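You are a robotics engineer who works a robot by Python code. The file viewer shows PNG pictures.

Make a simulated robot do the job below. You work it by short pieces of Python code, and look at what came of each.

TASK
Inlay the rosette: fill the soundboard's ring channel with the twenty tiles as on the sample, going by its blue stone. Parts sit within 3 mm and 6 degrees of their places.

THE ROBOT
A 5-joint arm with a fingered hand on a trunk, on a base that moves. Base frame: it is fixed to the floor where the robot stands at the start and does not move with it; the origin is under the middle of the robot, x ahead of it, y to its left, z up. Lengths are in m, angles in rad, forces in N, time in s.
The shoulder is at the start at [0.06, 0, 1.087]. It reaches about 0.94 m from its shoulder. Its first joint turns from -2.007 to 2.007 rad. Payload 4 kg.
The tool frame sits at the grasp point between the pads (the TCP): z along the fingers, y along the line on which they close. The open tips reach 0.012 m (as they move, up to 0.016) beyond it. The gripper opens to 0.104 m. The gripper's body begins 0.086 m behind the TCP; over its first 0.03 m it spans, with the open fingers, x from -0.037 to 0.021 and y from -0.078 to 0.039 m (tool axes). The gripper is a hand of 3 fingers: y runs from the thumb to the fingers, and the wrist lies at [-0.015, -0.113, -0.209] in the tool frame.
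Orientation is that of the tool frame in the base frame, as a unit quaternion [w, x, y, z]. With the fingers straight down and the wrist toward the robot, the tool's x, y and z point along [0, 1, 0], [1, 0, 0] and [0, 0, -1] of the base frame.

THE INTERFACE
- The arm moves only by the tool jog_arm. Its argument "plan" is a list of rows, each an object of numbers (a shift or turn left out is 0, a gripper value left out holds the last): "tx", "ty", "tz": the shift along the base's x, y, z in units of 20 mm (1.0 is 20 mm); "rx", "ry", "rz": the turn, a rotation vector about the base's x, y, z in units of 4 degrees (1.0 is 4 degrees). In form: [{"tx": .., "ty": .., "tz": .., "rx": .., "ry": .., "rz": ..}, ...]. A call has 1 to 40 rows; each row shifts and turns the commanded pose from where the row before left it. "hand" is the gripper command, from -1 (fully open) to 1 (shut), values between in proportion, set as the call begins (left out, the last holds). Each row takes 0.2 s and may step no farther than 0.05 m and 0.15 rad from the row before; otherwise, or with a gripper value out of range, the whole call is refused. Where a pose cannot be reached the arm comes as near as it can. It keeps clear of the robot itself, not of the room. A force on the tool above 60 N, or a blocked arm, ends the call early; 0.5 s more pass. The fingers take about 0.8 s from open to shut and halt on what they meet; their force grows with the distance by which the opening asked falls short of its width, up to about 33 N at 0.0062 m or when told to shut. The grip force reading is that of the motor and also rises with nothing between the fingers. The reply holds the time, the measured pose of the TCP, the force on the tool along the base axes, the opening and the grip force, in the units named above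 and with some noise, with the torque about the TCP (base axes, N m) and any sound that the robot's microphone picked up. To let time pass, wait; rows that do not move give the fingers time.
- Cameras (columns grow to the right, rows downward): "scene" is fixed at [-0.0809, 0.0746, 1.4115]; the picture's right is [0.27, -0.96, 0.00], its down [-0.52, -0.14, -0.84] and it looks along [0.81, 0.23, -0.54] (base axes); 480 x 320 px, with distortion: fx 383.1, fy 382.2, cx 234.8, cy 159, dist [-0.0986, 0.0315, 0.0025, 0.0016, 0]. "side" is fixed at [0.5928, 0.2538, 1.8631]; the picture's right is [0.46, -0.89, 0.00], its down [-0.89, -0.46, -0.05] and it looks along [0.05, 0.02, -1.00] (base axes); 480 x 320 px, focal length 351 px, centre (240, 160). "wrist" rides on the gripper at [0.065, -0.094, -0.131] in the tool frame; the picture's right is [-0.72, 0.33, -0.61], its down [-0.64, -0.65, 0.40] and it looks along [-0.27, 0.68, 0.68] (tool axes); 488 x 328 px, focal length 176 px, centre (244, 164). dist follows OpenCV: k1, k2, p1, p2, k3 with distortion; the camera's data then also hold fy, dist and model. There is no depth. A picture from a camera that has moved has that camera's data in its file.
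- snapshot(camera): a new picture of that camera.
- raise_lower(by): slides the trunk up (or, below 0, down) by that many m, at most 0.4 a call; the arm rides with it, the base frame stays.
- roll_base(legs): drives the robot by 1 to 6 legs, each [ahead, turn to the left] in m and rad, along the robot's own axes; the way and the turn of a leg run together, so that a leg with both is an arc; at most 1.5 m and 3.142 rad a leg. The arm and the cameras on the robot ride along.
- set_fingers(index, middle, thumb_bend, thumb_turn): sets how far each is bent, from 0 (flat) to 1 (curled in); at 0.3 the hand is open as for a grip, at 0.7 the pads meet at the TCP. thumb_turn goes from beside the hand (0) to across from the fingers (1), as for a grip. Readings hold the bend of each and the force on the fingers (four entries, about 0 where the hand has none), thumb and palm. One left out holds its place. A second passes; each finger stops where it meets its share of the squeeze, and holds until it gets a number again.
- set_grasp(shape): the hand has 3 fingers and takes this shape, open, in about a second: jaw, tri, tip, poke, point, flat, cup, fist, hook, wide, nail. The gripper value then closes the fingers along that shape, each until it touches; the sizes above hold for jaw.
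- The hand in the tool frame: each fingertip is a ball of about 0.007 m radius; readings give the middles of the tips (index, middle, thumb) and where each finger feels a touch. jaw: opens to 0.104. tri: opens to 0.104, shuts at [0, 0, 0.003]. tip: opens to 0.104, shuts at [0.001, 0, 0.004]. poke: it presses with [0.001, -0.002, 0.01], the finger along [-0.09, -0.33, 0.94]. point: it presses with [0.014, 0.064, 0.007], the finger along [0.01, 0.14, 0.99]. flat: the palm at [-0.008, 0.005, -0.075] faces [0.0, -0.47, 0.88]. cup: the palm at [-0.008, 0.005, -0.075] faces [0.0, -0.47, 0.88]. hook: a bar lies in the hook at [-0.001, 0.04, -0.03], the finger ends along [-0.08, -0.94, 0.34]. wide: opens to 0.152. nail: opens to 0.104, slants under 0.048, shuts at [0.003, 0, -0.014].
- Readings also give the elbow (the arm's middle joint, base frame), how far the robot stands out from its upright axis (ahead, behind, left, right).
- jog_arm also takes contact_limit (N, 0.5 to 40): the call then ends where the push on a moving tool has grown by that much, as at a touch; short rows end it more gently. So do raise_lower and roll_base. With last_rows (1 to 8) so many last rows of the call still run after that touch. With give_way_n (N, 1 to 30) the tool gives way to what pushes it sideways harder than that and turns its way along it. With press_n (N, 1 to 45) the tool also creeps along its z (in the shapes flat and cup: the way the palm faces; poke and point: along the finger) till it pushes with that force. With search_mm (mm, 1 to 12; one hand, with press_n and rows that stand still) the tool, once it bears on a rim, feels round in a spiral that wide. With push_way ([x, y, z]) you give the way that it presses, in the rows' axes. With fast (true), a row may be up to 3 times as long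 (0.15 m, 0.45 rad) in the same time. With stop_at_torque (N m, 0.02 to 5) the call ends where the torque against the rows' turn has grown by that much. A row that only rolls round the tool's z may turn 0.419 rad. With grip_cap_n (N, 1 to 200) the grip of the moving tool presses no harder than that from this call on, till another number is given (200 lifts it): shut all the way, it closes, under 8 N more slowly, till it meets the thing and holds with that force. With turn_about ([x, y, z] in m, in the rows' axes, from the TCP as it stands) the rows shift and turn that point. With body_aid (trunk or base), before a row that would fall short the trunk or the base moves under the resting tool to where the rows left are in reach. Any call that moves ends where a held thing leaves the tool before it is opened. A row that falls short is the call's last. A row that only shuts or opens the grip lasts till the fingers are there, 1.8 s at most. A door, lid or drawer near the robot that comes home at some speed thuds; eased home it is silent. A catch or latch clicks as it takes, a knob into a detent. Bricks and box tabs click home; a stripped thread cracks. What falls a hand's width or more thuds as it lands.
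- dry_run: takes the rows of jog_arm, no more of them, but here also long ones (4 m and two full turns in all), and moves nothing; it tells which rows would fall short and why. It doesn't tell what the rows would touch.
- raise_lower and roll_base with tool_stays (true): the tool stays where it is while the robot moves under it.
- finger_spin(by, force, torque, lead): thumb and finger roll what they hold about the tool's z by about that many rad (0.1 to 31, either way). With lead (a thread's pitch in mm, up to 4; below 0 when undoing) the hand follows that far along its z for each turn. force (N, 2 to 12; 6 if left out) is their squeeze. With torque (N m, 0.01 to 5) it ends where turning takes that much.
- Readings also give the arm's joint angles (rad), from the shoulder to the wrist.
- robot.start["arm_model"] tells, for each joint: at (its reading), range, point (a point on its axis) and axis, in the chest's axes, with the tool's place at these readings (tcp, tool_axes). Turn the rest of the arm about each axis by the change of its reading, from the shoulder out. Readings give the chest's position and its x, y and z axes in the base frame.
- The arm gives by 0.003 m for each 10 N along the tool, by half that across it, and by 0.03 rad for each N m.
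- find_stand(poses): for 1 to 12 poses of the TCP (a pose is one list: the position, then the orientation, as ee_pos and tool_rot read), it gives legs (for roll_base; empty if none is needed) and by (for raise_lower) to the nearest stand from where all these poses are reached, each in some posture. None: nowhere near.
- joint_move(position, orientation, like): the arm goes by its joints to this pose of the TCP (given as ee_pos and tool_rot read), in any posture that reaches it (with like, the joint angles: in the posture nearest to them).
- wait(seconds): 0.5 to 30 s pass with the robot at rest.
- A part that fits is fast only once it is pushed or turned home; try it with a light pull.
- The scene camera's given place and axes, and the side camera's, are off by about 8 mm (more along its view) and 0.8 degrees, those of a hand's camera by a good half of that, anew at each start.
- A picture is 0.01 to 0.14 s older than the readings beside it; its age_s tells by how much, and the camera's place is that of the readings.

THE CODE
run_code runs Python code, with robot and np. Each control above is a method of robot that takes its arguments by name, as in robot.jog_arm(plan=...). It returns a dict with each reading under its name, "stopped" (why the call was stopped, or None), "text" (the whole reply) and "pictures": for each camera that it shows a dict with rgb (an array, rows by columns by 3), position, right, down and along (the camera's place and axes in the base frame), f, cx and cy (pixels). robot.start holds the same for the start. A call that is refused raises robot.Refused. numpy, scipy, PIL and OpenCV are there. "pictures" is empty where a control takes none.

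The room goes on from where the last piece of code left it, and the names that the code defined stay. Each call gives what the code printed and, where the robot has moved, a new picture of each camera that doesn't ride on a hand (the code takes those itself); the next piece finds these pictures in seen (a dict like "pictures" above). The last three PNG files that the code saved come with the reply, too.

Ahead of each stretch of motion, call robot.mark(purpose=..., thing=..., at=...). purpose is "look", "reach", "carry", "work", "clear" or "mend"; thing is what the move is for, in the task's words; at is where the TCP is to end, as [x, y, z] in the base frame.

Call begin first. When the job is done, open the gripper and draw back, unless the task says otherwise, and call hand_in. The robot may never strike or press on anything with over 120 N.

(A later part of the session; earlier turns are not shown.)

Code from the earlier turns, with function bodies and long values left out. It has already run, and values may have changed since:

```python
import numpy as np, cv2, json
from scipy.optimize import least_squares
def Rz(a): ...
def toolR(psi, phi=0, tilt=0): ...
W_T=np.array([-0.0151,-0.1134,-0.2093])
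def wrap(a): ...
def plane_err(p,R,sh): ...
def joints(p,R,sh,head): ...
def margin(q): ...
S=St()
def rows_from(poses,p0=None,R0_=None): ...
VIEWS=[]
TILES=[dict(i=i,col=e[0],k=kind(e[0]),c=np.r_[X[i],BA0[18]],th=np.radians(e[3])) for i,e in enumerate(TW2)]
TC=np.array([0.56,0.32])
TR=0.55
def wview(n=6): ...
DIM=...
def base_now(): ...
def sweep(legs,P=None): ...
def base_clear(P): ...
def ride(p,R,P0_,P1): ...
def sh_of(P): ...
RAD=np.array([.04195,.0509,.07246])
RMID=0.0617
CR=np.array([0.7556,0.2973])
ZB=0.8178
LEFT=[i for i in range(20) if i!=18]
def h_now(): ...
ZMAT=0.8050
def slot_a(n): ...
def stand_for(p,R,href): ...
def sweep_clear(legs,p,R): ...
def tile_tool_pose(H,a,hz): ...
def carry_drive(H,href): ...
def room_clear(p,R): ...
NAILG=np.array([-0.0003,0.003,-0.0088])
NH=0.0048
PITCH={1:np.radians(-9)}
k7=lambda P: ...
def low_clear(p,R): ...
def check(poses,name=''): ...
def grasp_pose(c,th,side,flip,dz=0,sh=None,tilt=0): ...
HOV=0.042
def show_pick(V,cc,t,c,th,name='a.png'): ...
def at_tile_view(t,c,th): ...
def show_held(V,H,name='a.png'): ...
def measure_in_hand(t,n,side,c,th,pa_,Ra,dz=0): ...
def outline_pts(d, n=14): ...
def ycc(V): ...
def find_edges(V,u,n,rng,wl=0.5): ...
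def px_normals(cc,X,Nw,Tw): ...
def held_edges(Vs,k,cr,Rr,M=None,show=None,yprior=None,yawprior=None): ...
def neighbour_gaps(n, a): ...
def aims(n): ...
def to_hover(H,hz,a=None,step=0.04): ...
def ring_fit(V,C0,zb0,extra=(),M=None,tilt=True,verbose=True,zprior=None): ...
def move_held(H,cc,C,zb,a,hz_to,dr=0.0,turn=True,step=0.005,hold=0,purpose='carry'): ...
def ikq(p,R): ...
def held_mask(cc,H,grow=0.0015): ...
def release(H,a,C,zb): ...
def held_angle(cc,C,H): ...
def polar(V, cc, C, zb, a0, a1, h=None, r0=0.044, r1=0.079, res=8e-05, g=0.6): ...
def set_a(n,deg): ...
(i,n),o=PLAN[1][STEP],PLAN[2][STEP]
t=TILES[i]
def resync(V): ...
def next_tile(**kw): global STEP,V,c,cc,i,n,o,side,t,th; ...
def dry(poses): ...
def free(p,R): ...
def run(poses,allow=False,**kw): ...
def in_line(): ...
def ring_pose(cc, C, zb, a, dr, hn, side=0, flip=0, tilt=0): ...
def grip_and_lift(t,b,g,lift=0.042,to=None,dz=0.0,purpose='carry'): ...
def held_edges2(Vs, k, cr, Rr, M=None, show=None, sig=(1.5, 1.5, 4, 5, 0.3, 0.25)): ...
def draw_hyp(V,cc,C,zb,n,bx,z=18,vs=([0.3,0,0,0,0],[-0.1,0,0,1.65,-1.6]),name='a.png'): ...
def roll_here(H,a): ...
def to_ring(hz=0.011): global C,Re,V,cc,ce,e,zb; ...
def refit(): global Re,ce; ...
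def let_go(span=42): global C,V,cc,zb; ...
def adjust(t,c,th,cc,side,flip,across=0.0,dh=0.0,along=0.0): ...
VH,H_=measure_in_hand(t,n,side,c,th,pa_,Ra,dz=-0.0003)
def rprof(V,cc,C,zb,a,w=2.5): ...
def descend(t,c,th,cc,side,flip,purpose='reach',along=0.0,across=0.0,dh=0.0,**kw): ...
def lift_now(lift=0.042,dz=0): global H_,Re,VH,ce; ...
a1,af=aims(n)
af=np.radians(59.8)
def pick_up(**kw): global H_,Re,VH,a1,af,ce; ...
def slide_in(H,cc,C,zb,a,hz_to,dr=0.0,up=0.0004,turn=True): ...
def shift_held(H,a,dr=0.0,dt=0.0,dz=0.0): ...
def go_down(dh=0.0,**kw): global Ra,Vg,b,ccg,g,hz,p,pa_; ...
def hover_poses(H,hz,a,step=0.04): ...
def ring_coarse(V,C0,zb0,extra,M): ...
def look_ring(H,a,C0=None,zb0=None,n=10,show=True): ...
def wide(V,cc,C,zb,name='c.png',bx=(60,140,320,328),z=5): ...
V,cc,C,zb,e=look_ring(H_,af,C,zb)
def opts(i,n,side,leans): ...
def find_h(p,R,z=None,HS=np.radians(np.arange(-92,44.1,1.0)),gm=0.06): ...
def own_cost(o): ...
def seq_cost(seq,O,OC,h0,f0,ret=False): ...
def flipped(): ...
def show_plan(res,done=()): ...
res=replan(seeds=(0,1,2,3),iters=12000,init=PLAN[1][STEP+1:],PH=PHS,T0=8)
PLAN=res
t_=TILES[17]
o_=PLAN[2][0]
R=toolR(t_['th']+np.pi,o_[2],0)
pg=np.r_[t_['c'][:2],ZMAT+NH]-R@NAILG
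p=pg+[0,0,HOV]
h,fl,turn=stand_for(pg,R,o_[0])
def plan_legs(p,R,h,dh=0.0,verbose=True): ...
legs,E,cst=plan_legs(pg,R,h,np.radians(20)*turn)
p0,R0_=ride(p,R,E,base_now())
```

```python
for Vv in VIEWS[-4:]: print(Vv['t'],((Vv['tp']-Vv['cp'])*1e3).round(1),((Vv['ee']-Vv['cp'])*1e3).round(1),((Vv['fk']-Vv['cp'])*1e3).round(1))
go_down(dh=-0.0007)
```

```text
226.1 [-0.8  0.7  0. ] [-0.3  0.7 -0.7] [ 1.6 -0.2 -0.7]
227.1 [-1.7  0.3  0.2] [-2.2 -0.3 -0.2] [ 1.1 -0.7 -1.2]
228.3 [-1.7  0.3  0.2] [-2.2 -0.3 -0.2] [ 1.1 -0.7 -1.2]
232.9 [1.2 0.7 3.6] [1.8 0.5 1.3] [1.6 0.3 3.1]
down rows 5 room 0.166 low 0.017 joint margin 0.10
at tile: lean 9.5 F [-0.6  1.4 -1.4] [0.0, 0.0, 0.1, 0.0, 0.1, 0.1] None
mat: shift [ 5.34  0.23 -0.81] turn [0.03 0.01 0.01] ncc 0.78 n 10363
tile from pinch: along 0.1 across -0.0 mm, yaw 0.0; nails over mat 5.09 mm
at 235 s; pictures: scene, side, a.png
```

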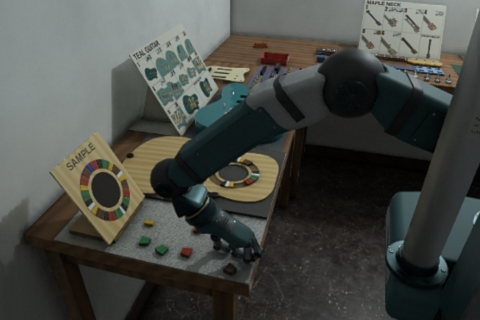

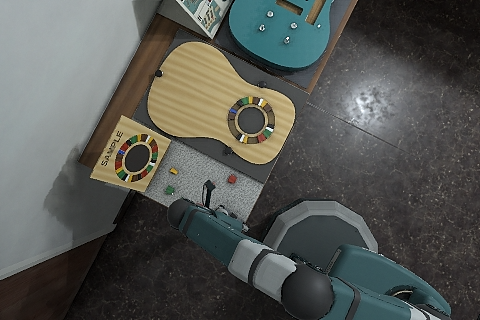

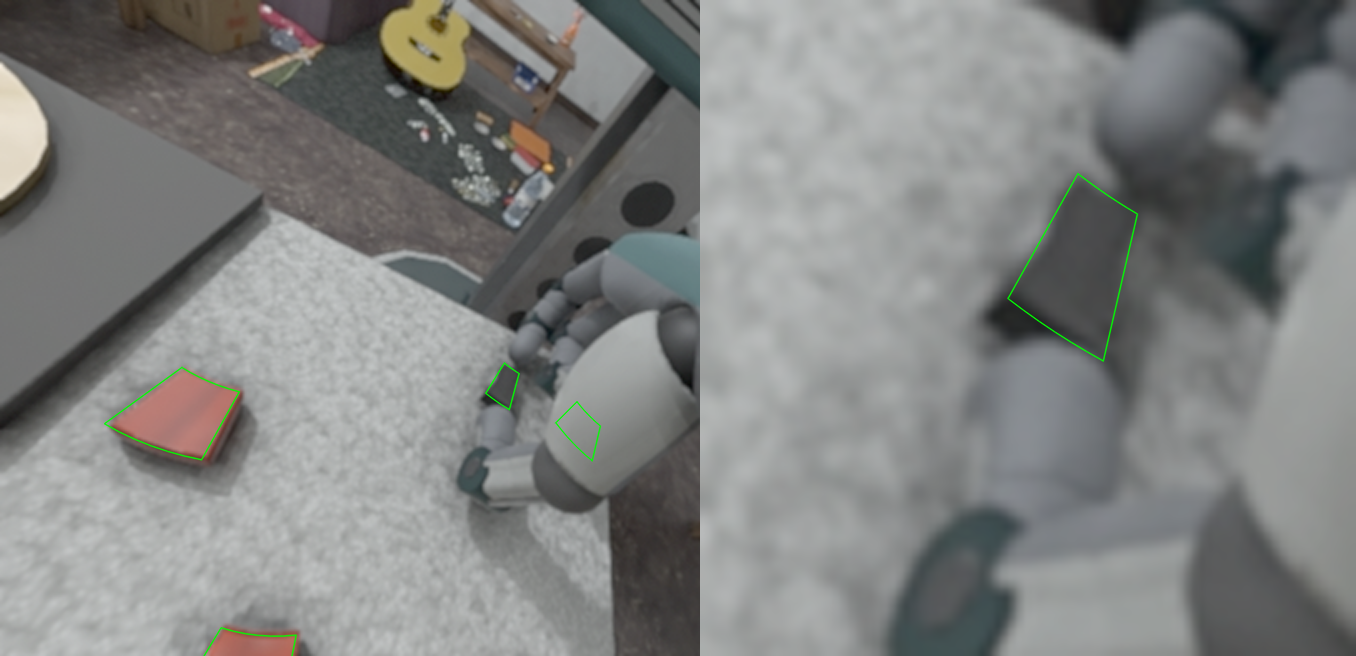

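```python
pick_up(lift=0.05)
p,R,c_=tile_tool_pose(H_,af,0); h,fl,turn=stand_for(p,R,o[1]); print(np.degrees(h),fl,turn); plan_legs(p,R,h)
```

```text
gripped: spacing 32.6 [5.2, 0.1, 0.1, 0.0, 5.8, 0.1] [[0.0034, 0.0155, -0.0132], [0.0025, -0.0171, -0.0159]] [[-0.0013, 0.0098, -0.0084], None, [-0.0016, -0.0104, -0.0074]] [-0.4  0.3  2.5]
lift rows 5 room 0.169 low 0.023 joint margin 0.11
lifted: spacing 32.6 [4.7, 0.0, 0.0, 0.1, 4.7, 0.0] [[0.0034, 0.0155, -0.0132], [0.0025, -0.0171, -0.0159]] [[-0.0009, 0.01, -0.0077], None, [-0.0014, -0.0114, -0.0085]]
in hand: before [-0.4  3.1 -8.1] fit [ 1.35 -0.15 -7.75] yaw change -5.7 sd [0.16 0.06 0.09] yaw to pinch -5.7
edges2: n 22 c [ 0.3   0.09 -7.98] yaw -0.5 roll 1.3 grow -0.65 px sd [0.63 0.18 1.27 4.34 0.4  0.21] rms 0.33
aims [-139.6 -138.2] [np.float64(0.5499999999999863), None]
from here: roll -2.2 deg, margin 0.63 [-1.16  0.74  1.94 -0.21  0.34]
-16.269168704959043 0.0 False
legs [[-0.035, -0.266]] end [ 0.3772 -0.2573] -18.6 radius 0.606 clear 0.139 margin 0.41 cost 1.0
at 238 s; pictures: scene, side, b.png, a.png
```

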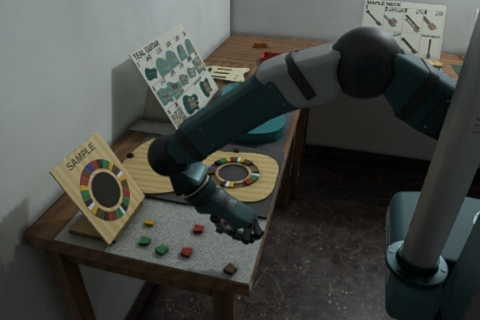

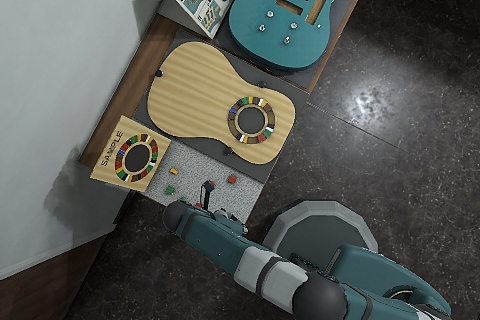

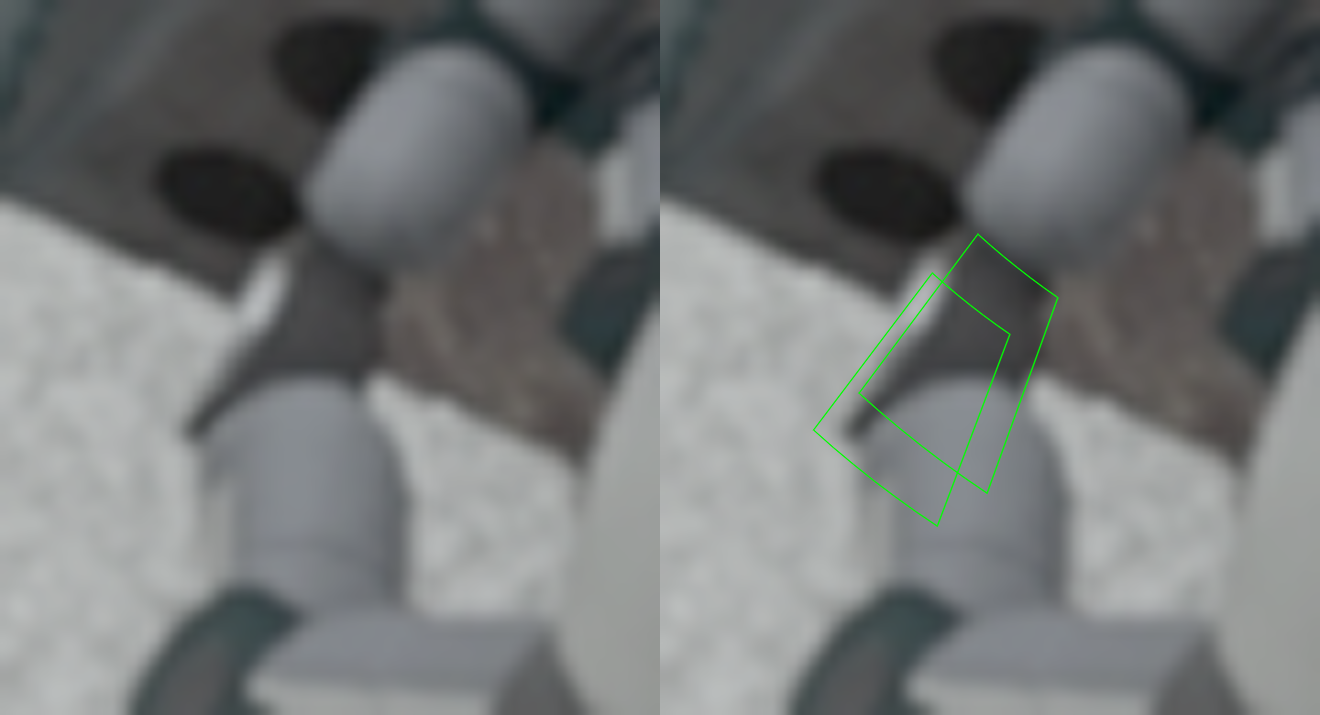

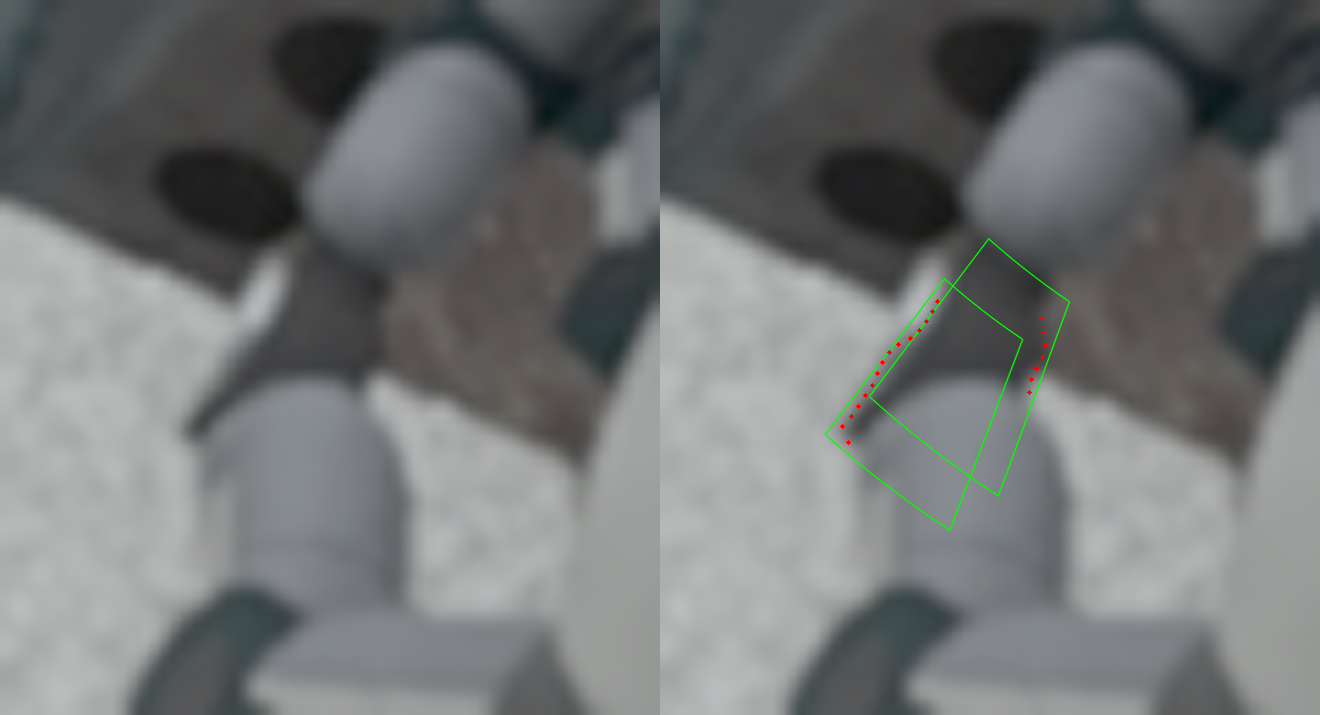

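```python
H_['Rr']=H_['Rr0']@Rz(np.radians(-0.5)); H_['cr']=np.array([0.0004,0.0012,-0.008]); resync(VH)
carry_drive(H_,np.degrees(o[1])); VH2=wview(8); resync(VH2)
ce,Re=held_edges2([VH2],t['k'],H_['cr'],H_['Rr'],show='a.png',sig=(1.5,0.3,4,3,0.3,0.25))
poses=hover_poses(H_,0.014,a1); check(poses); print(robot.dry_run(plan=rows_from(poses))['text'])
```

```text
legs [[-0.108, -0.433]] end [ 0.3077 -0.2347] -28.2 radius 0.609 clear 0.129 margin 0.35 cost 1.3
h -23.095388270845266 hand clearance 0.19090809508473508
drove: off by mm [-1.8 -0. ] deg 0.4 stopped None
[4.7, 0.0, 0.0, 0.0, 4.6, 0.1] [[0.0034, 0.0155, -0.0132], [-0.0081, -0.0019, -0.0575], [0.0025, -0.0171, -0.0159]]
edges2: n 13 c [-0.31  0.57 -8.17] yaw 0.9 roll 1.4 grow -0.55 px sd [2.15 0.35 2.44 4.46 0.41 0.41] rms 0.34
tile roll -0.2 deg
 rows 29 room 0.154 low 0.043 joint margin 0.11
every row is in reach
fingertips at the last pose, as now bent (base frame): [[0.719, 0.267, 0.841], [0.718, 0.24, 0.882], [0.695, 0.246, 0.843]]
at 240 s; pictures: scene, side, a.png
```

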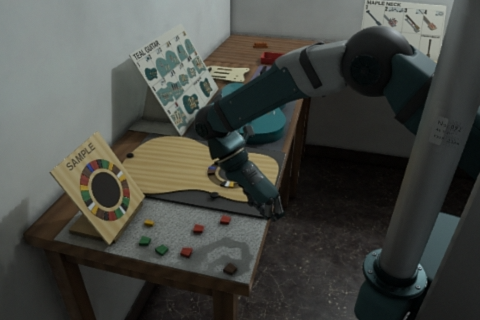

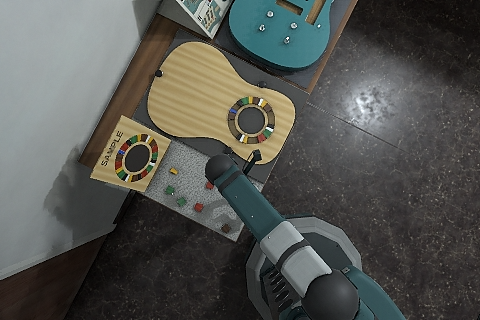

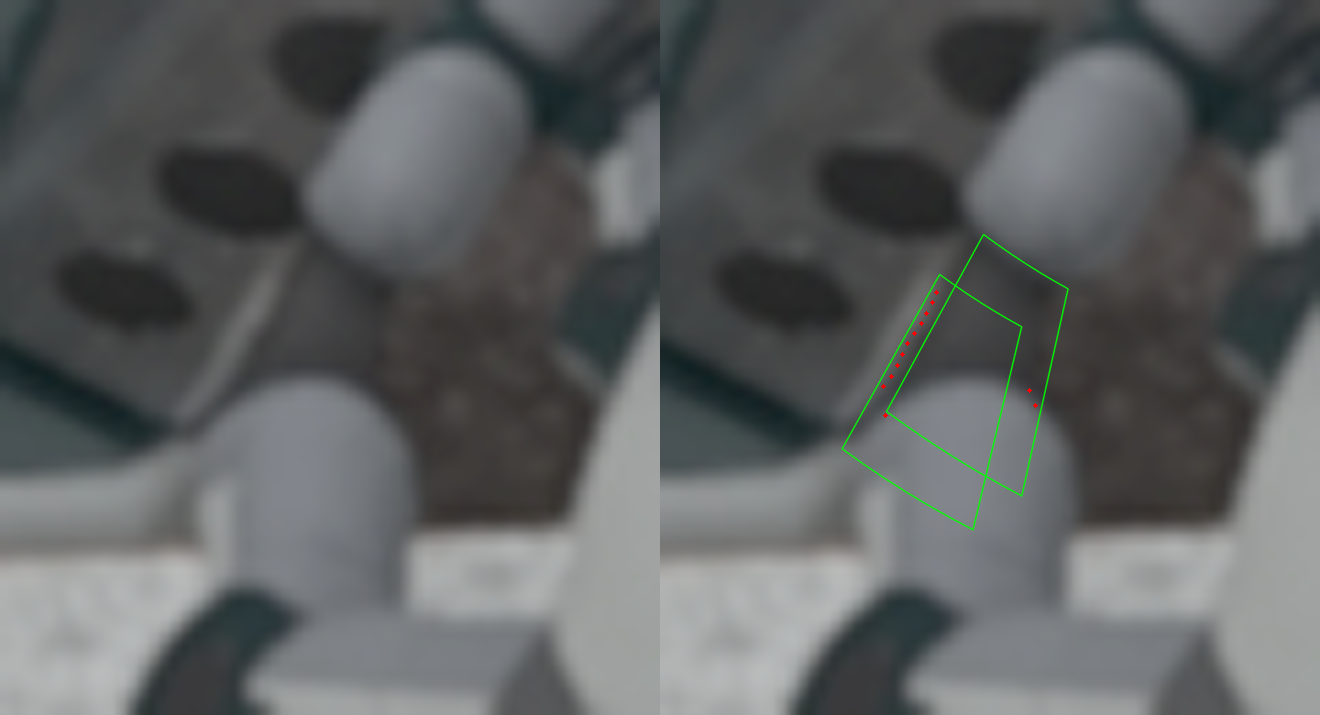

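```python
to_ring(0.014)
```

```text
tile roll -0.2 deg
carry rows 29 room 0.154 low 0.043 joint margin 0.11
[4.7, 0.0, 0.0, 0.0, 4.6, 0.1] [[0.0034, 0.0155, -0.0132], [0.0025, -0.0171, -0.0159]] [[-0.0015, 0.0097, -0.0076], None, [-0.0009, -0.0109, -0.0082]]
ring [756.88 298.28 817.81   0.32   0.03] n 231 mad 0.14 sd [0.25 0.22 0.49 0.22 0.14]
tile off: radial -0.35 tang -0.42 mm, yaw -0.2 deg, bottom over board 13.98 mm, tilt [-0.4 -0.8]
edges2: n 21 c [ 0.47  0.35 -7.92] yaw 1.6 roll 1.0 grow -0.72 px sd [2.36 0.18 1.36 4.19 0.39 0.3 ] rms 0.20
at 246 s; pictures: scene, side, a.png, b.png
```

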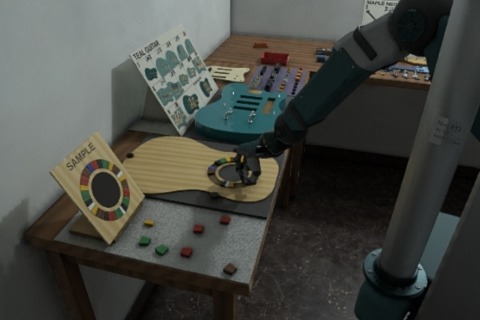

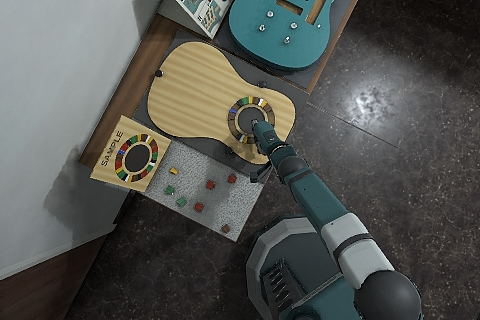

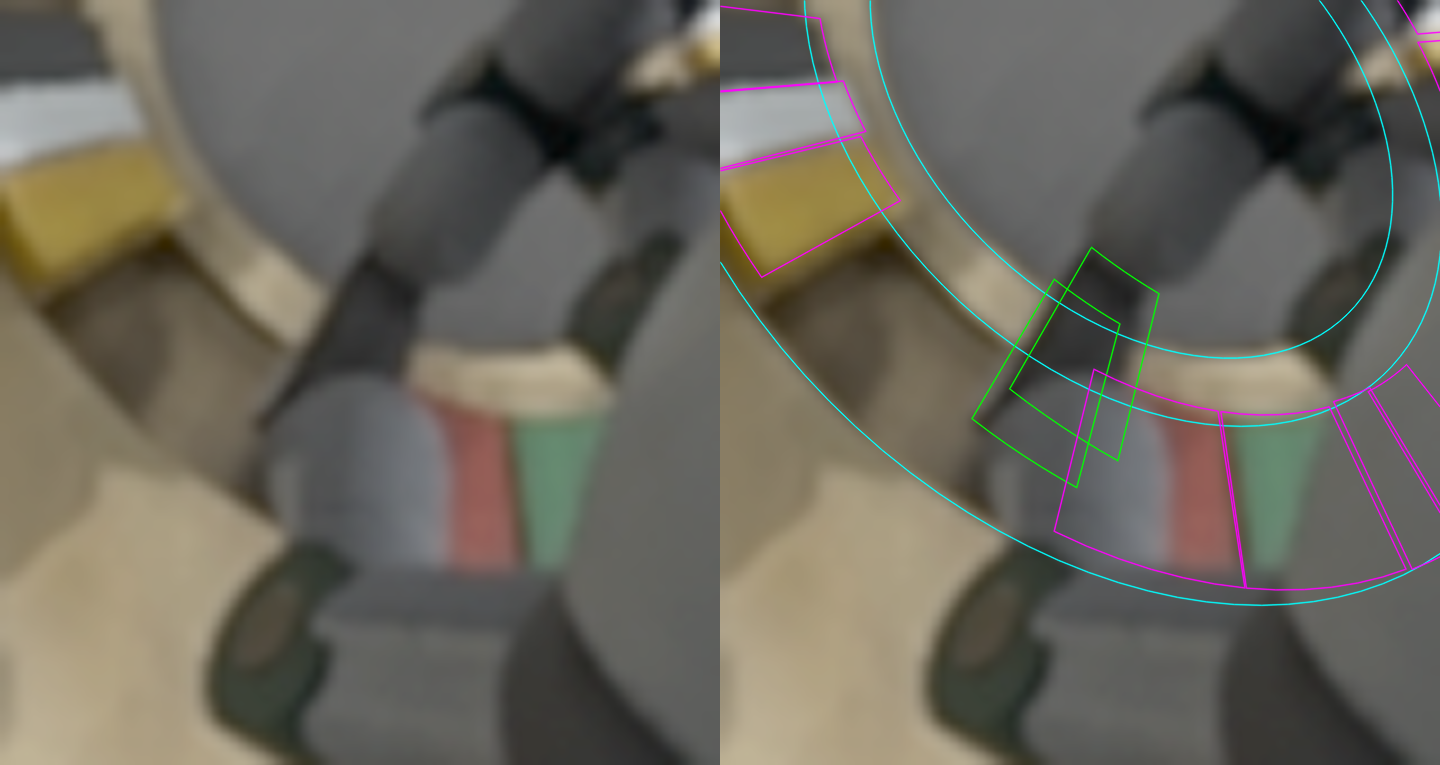

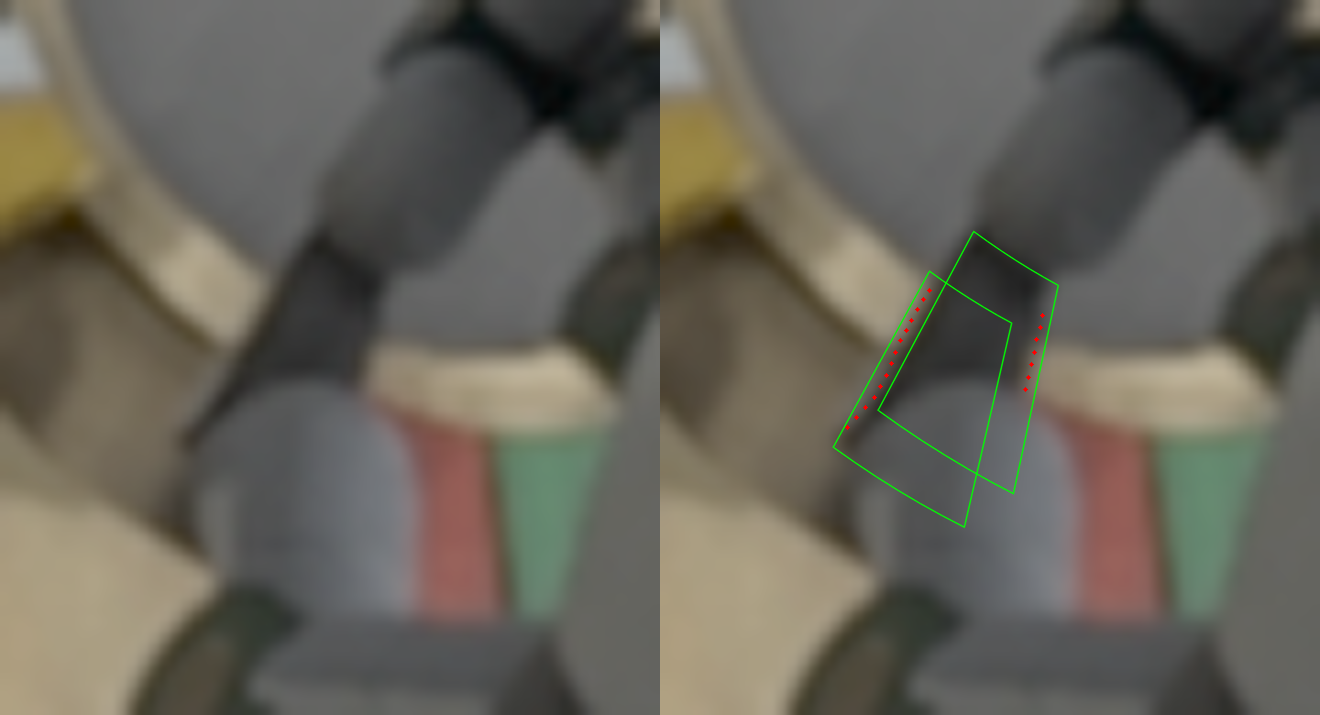

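```python
H_['cr'][:2]=[0.00045,0.0007]; H_['Rr']=H_['Rr']@Rz(np.radians(1.2))
move_held(H_,cc,C,zb,a1-0.0005/RMID,0.002); V,cc,C,zb,e=look_ring(H_,af,C,zb)
```

```text
tile off: radial 0.16 tang 0.03 mm, yaw 1.5 deg, bottom over board 13.99 mm, tilt [-0.4 -0.8]
moved 4 rows; F [-0.1 -0.5  0.1] [4.6, 0.1, 0.1, 0.0, 4.6, 0.0] [[0.0034, 0.0155, -0.0132], [0.0025, -0.0171, -0.0159]] [[-0.0008, 0.0099, -0.008], None, [-0.0011, -0.0117, -0.0086]]
ring [756.69 297.7  817.53   0.05  -0.09] n 237 mad 0.108 sd [0.26 0.25 0.43 0.13 0.14]
tile off: radial 1.01 tang -1.36 mm, yaw -2.0 deg, bottom over board 2.23 mm, tilt [-0.4 -1.7]
at 247 s; pictures: scene, side, a.png
```

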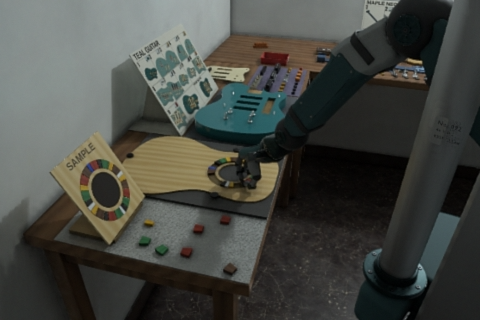

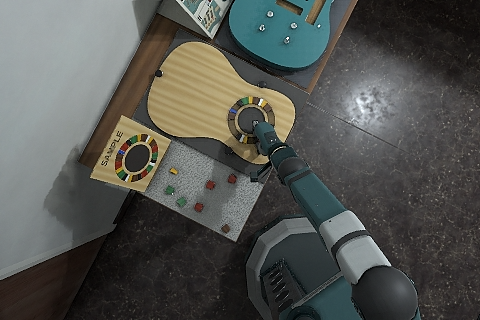

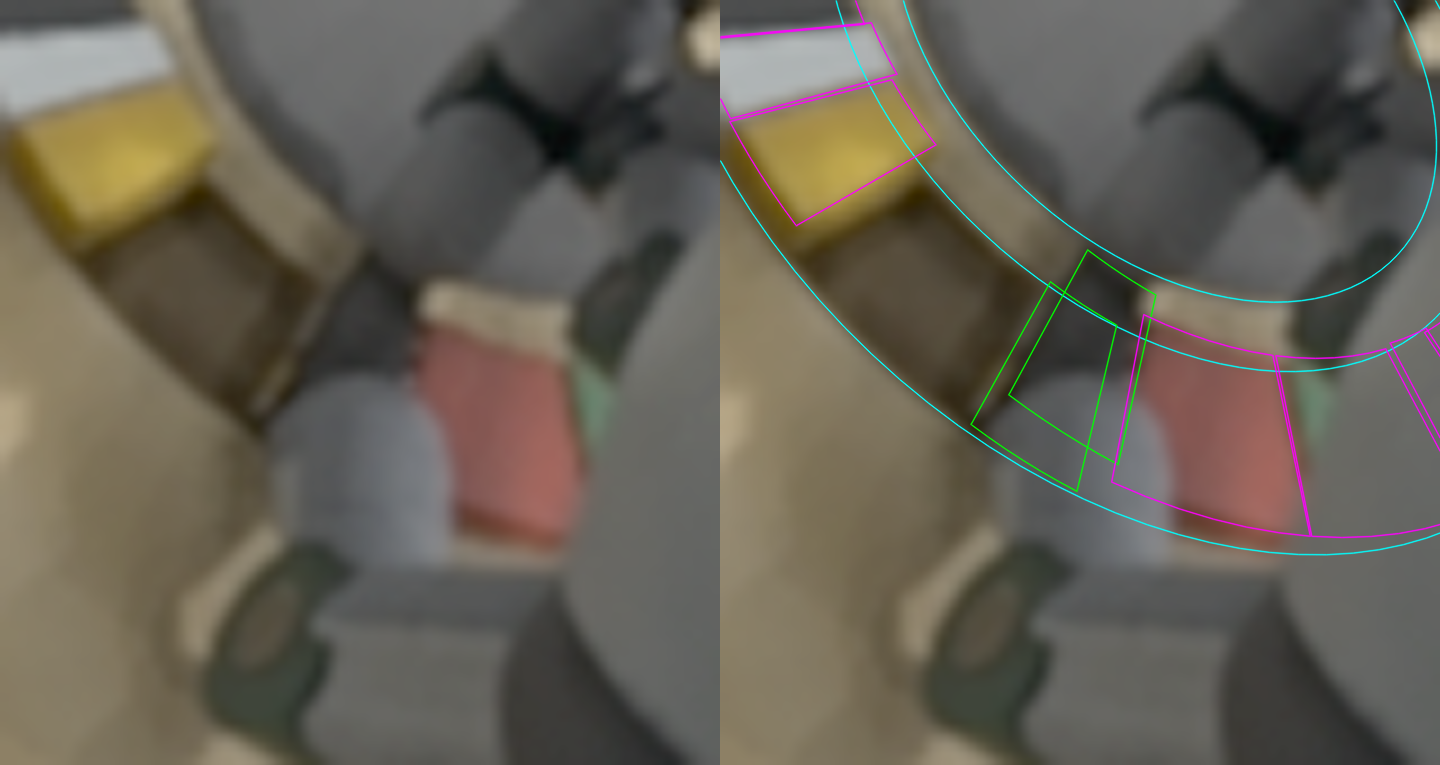

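```python
af=np.radians(-138.5)
move_held(H_,cc,C,zb,af,-0.0019); V,cc,C,zb,e=look_ring(H_,af,C,zb)
```

```text
tile off: radial 1.02 tang -1.01 mm, yaw -1.7 deg, bottom over board 2.23 mm, tilt [-0.4 -1.7]
moved 3 rows; F [-0.8  0.   0.5] [5.0, 0.1, 0.1, 0.1, 5.4, 0.1] [[0.0034, 0.0155, -0.0132], [0.0025, -0.0171, -0.0159]] [[-0.0004, 0.0102, -0.0081], None, [-0.0012, -0.0113, -0.0081]]
ring [756.66 297.47 818.5    0.14  -0.15] n 234 mad 0.123 sd [0.28 0.28 0.47 0.18 0.14]
tile off: radial 0.81 tang 0.72 mm, yaw -0.2 deg, bottom over board -1.83 mm, tilt [-0.1 -0.3]
at 248 s; pictures: scene, side, a.png
```

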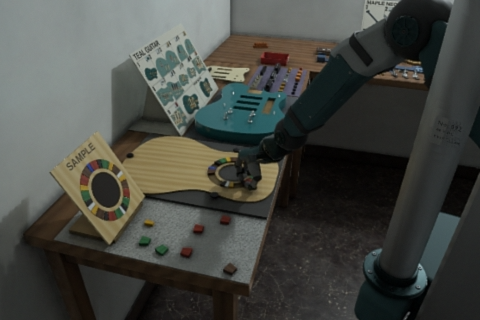

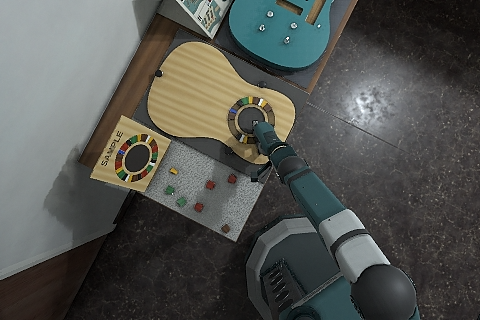

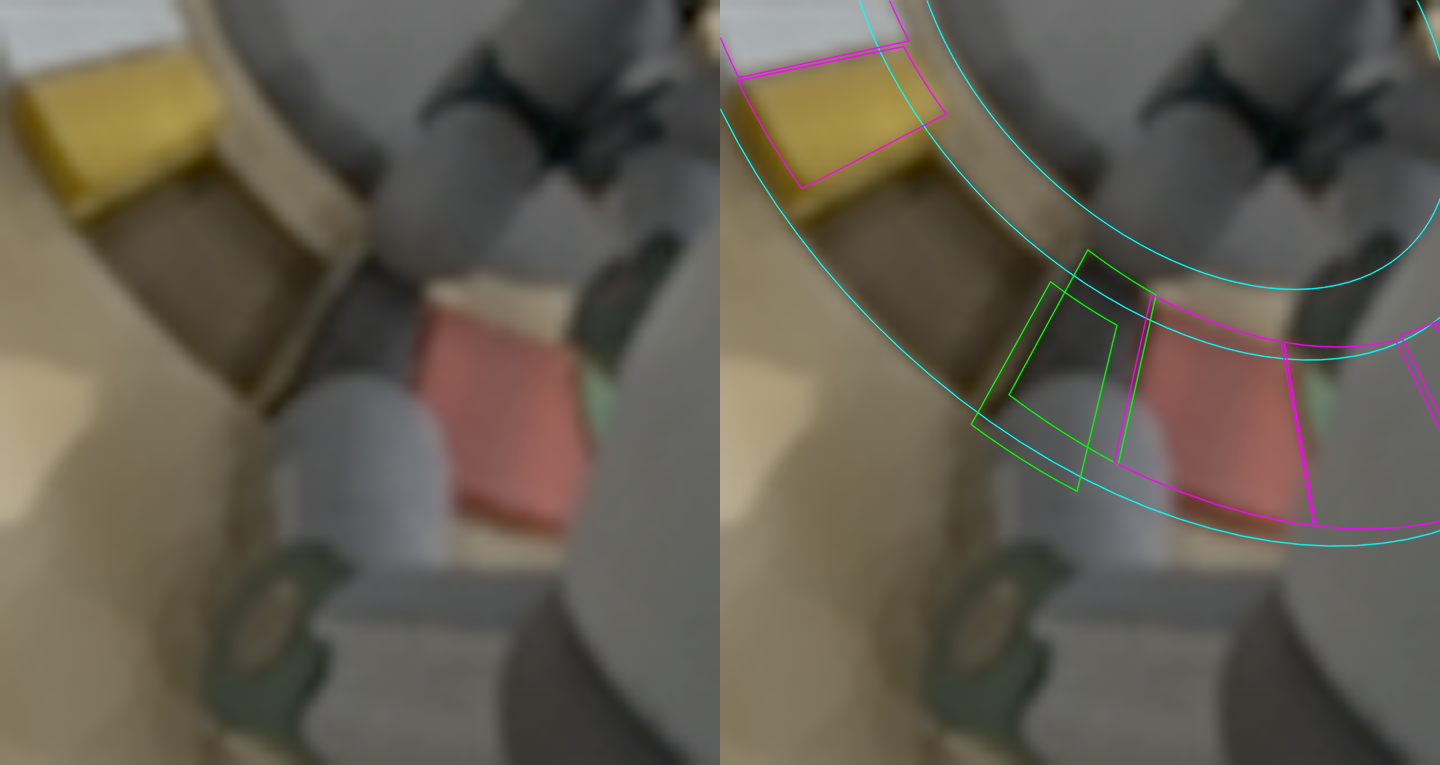

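```python
let_go()
```

```text
opened [ 0.1 -0.3  0.9] [0.0, 0.1, 0.0, 0.0, 0.0, 0.0]
ring [756.75 297.54 818.48   0.08  -0.12] n 232 mad 0.148 sd [0.29 0.28 0.47 0.18 0.18]
laid at -137.8 (nominal -139.2)
at 249 s; pictures: scene, side, a.png, b.png
```

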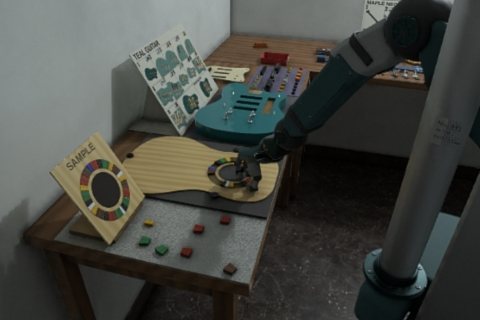

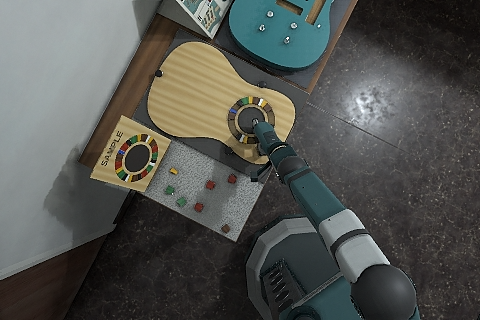

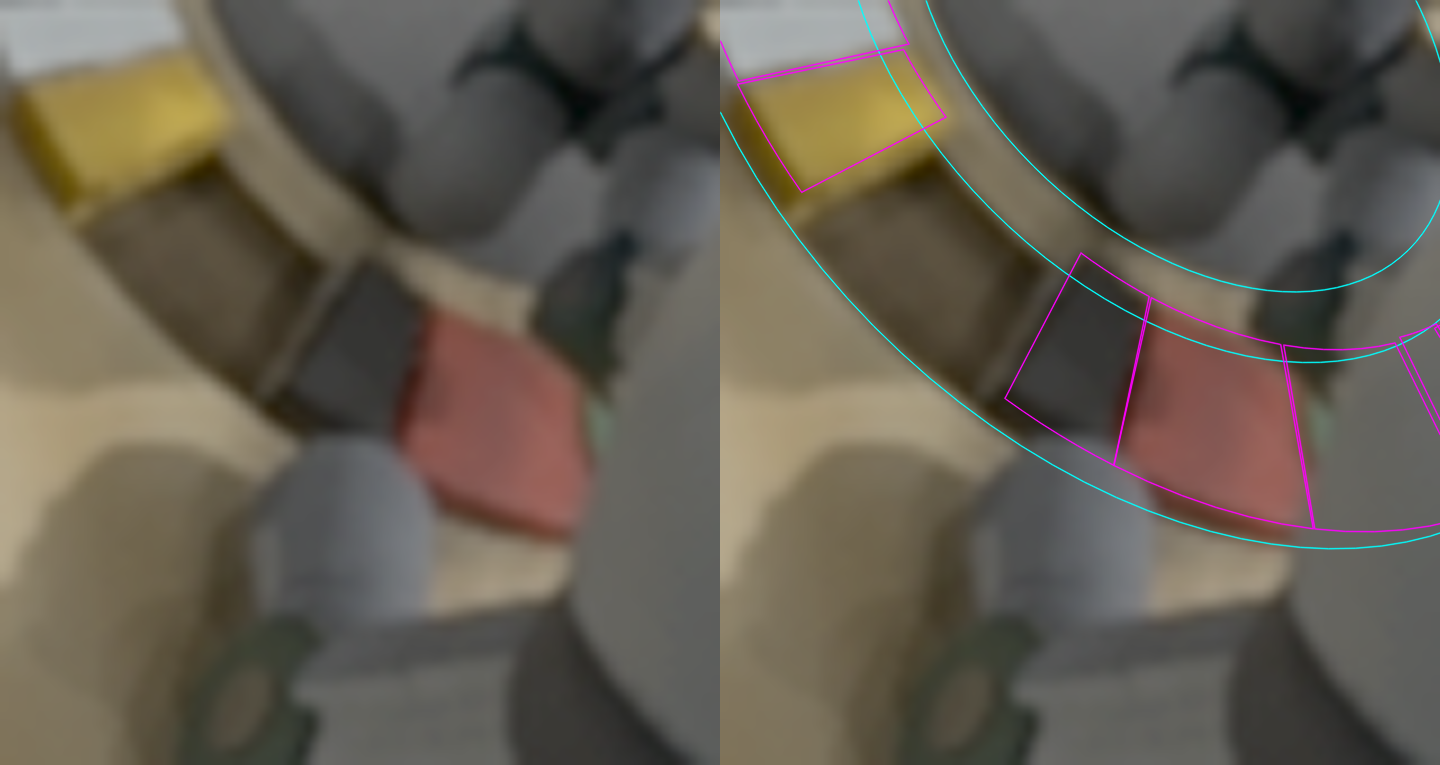

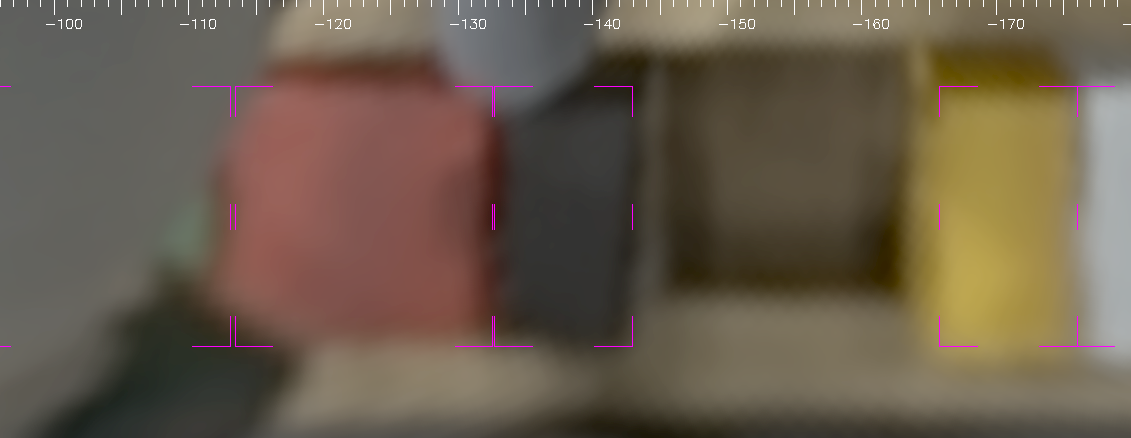

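```python
set_a(12,-138.0); set_a(11,-122.7); set_a(10,-103.4)
def here(i,n,side,flip=0):
    t=TILES[i]; p,R,b,g,ph=grasp_pose(t['c'],t['th'],side,flip,tilt=PITCH.get(i,0)); print('tile',i,'lean %.1f'%np.degrees(ph),'margin %.2f room %.3f low %.3f'%(margin(joints(p,R,S.sh,S.head)),room_clear(p,R),low_clear(p,R)))
    H=dict(cr=R.T@(t['c']-p),Rr=R.T@Rz(t['th'])); roll_here(H,slot_a(n)); return ph
print(np.degrees(h_now())); here(10,0,0); here(15,0,0); here(15,18,0); here(10,18,0)
```

```text
-24.586933617138605
tile 10 lean -16.8 margin 0.02 room 0.116 low 0.015
from here: roll 1.1 deg, margin 0.32 [-1.47  1.09  1.14  0.21 -0.44]
tile 15 lean -15.7 margin 0.12 room 0.166 low 0.015
from here: roll -0.1 deg, margin 0.32 [-1.47  1.09  1.14  0.21 -0.44]
tile 15 lean -15.7 margin 0.12 room 0.166 low 0.015
Traceback (most recent call last):
  File "code196", line 5, in <module>
    print(np.degrees(h_now())); here(10,0,0); here(15,0,0); here(15,18,0); here(10,18,0)
                                                            ~~~~^^^^^^^^^
  File "code196", line 4, in here
    H=dict(cr=R.T@(t['c']-p),Rr=R.T@Rz(t['th'])); roll_here(H,slot_a(n)); return ph
                                                  ~~~~~~~~~^^^^^^^^^^^^^
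  File "code136", line 2, in roll_here
    c_=np.r_[CR+RMID*np.array([np.cos(a),np.sin(a)]),ZB+0.004]; p_,R_,b_,g_,e_=pose_for_tile(c_,a,H); q=joints(p_,R_,S.sh,S.head)
                                                                               ~~~~~~~~~~~~~^^^^^^^^
  File "code64", line 8, in pose_for_tile
    e=brentq(lambda e:plane_err(*P(e),sh),-.5,.5); p,R=P(e); b,g,_=bg_from(p,R,sh)
ValueError: f(a) and f(b) must have different signs
at 249 s; pictures: none, as the robot has not moved
```

```python
L1=list(PLAN[1]); L2=list(PLAN[2]); L1[1]=(15,0); L1[2]=(10,18)
L2[1]=np.array([h_now(),h_now(),np.radians(-15.7),0,0,0,0,0]); PLAN=(PLAN[0],L1,L2)
opts(10,18,0,(-6,-9,-12,-15)); in_line()
next_tile(nodrive=True)
```

```text
Traceback (most recent call last):
  File "code197", line 3, in <module>
    opts(10,18,0,(-6,-9,-12,-15)); in_line()
    ~~~~^^^^^^^^^^^^^^^^^^^^^^^^^
  File "code183", line 5, in opts
    R=toolR(t['th']+side*np.pi,np.radians(ph),PITCH.get(i,0)); pg=np.r_[t['c'][:2],ZMAT+NH]-R@NAILG; A=find_h(pg,R,HS=HS)
                                                                                                       ~~~~~~^^^^^^^^^^^^
  File "code185", line 9, in find_h
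    q=joints(p,R,s_,h+dh); q2=joints(p+[0,0,.04],R,s_,h+dh)
  File "code6", line 20, in joints
    if D>L1+L2-0.001: return None
         ~~~~~^~~~~~
TypeError: unsupported operand type(s) for -: 'list' and 'float'
at 249 s; pictures: none, as the robot has not moved
```

```python
L1,L2=0.34138,0.35658
opts(10,18,0,(-6,-9,-12,-15)); in_line()
print({k:(TILES[k]['col'],TILES[k]['k'],TILES[k]['c'].round(4),round(np.degrees(TILES[k]['th']),1)) for k in LEFT})
print(DIM,CR,ZB,RAD,RMID,NH,ZMAT)
```

```text
-6 [(-11.7, 0, 0)] room 0.115 low 0.017 -> [(37.4, 0, 0)] room 0.082 low 0.027
-9 [(-15.7, 0, 0)] room 0.115 low 0.016 -> [(33.5, 0, 0)] room 0.085 low 0.026
-12 [(-19.7, 0, 0)] room 0.115 low 0.016 -> [(29.8, 0, 0)] room 0.094 low 0.026
-15 [(-23.4, 0, 1)] room 0.116 low 0.015 -> [(26.1, 0, 0)] room 0.101 low 0.025
1 15 R lean -16 []
2 10 R lean -9 []
3 1 Y lean -15 []
4 4 G lean -12 []
5 8 R lean -15 []
6 16 B lean -15 []
7 3 G lean -24 []
{1: ('Y', 'N', array([0.5145, 0.4387, 0.809 ]), np.float64(87.0)), 3: ('G', 'W', array([0.4568, 0.4224, 0.809 ]), np.float64(97.3)), 4: ('G', 'W', array([0.4427, 0.375 , 0.809 ]), np.float64(155.8)), 8: ('R', 'W', array([0.4515, 0.3212, 0.809 ]), np.float64(270.5)), 10: ('R', 'W', array([0.5282, 0.32  , 0.809 ]), np.float64(94.7)), 15: ('R', 'W', array([0.5745, 0.2681, 0.809 ]), np.float64(87.5)), 16: ('B', 'W', array([0.4307, 0.2165, 0.809 ]), np.float64(63.9))}
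{'W': array([0.0104, 0.1728, 0.0103, 0.008 ]), 'N': array([0.0104, 0.0977, 0.0055, 0.008 ]), 'S': array([0.0107, 0.0681, 0.0042, 0.008 ])} [0.7556 0.2973] 0.8178 [0.042  0.0509 0.0725] 0.0617 0.0048 0.805
at 249 s; pictures: none, as the robot has not moved
```

```python
next_tile(nodrive=True)
```

```text
tile 15 R slot 0 [-25. -25. -16.] [0. 0. 0. 0. 0.] h now -24.6
lean -15.7, no drive
reach rows 9 room 0.153 low 0.045 joint margin 0.12
mat: shift [ 1.68 -3.12  0.92] turn [-0.08  0.24 -0.03] ncc 0.71 n 32817
tile moved [-0.6  0.2  0. ] 2.7 arm off [ 3.2 -2.2  3.6]
h -24.6
at 251 s; pictures: scene, side, a.png
```

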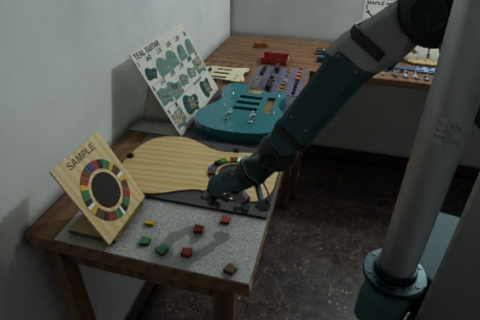

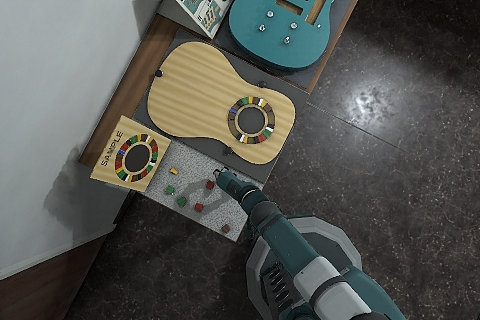

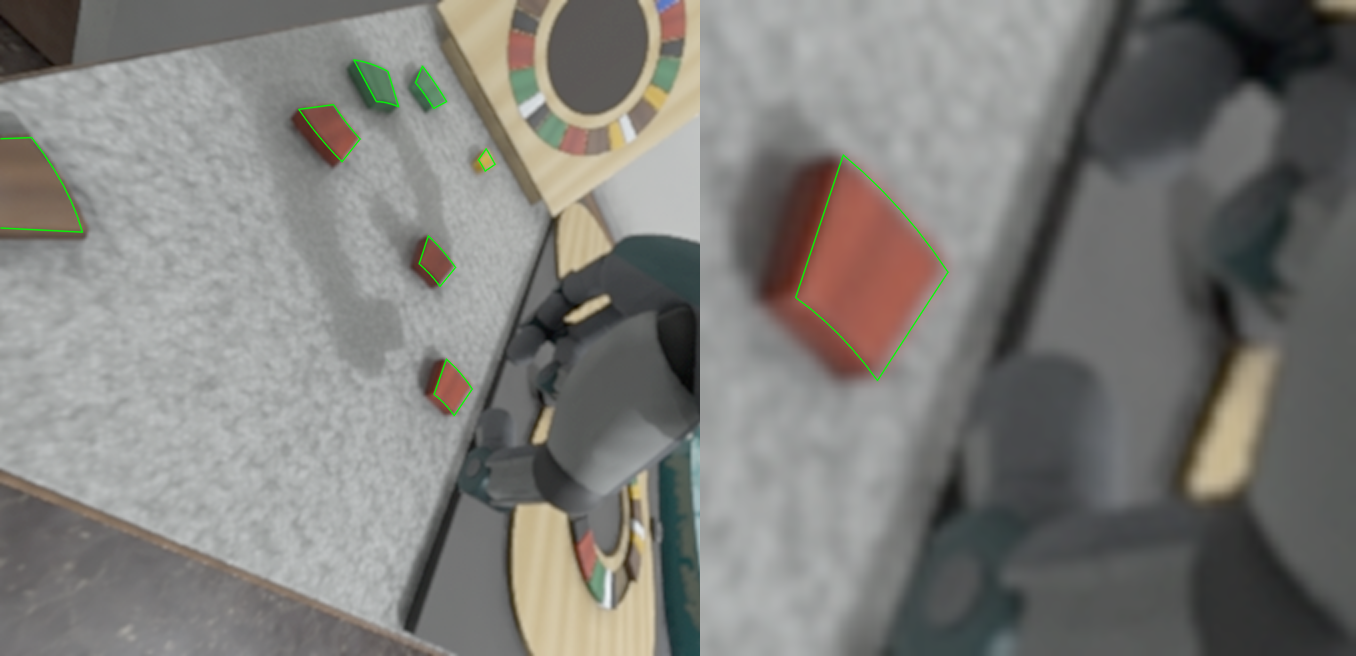

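```python
go_down()
```

```text
down rows 4 room 0.163 low 0.016 joint margin 0.11
at tile: lean -16.7 F [-0.5 -0.1 -0.7] [0.1, 0.1, 0.0, 0.0, 0.0, 0.0] None
mat: shift [ 1.14 -2.78 -0.36] turn [-0.09  0.01  0.05] ncc 0.57 n 28807
tile from pinch: along -1.2 across -0.0 mm, yaw -0.1; nails over mat 3.44 mm
at 253 s; pictures: scene, side, a.png
```

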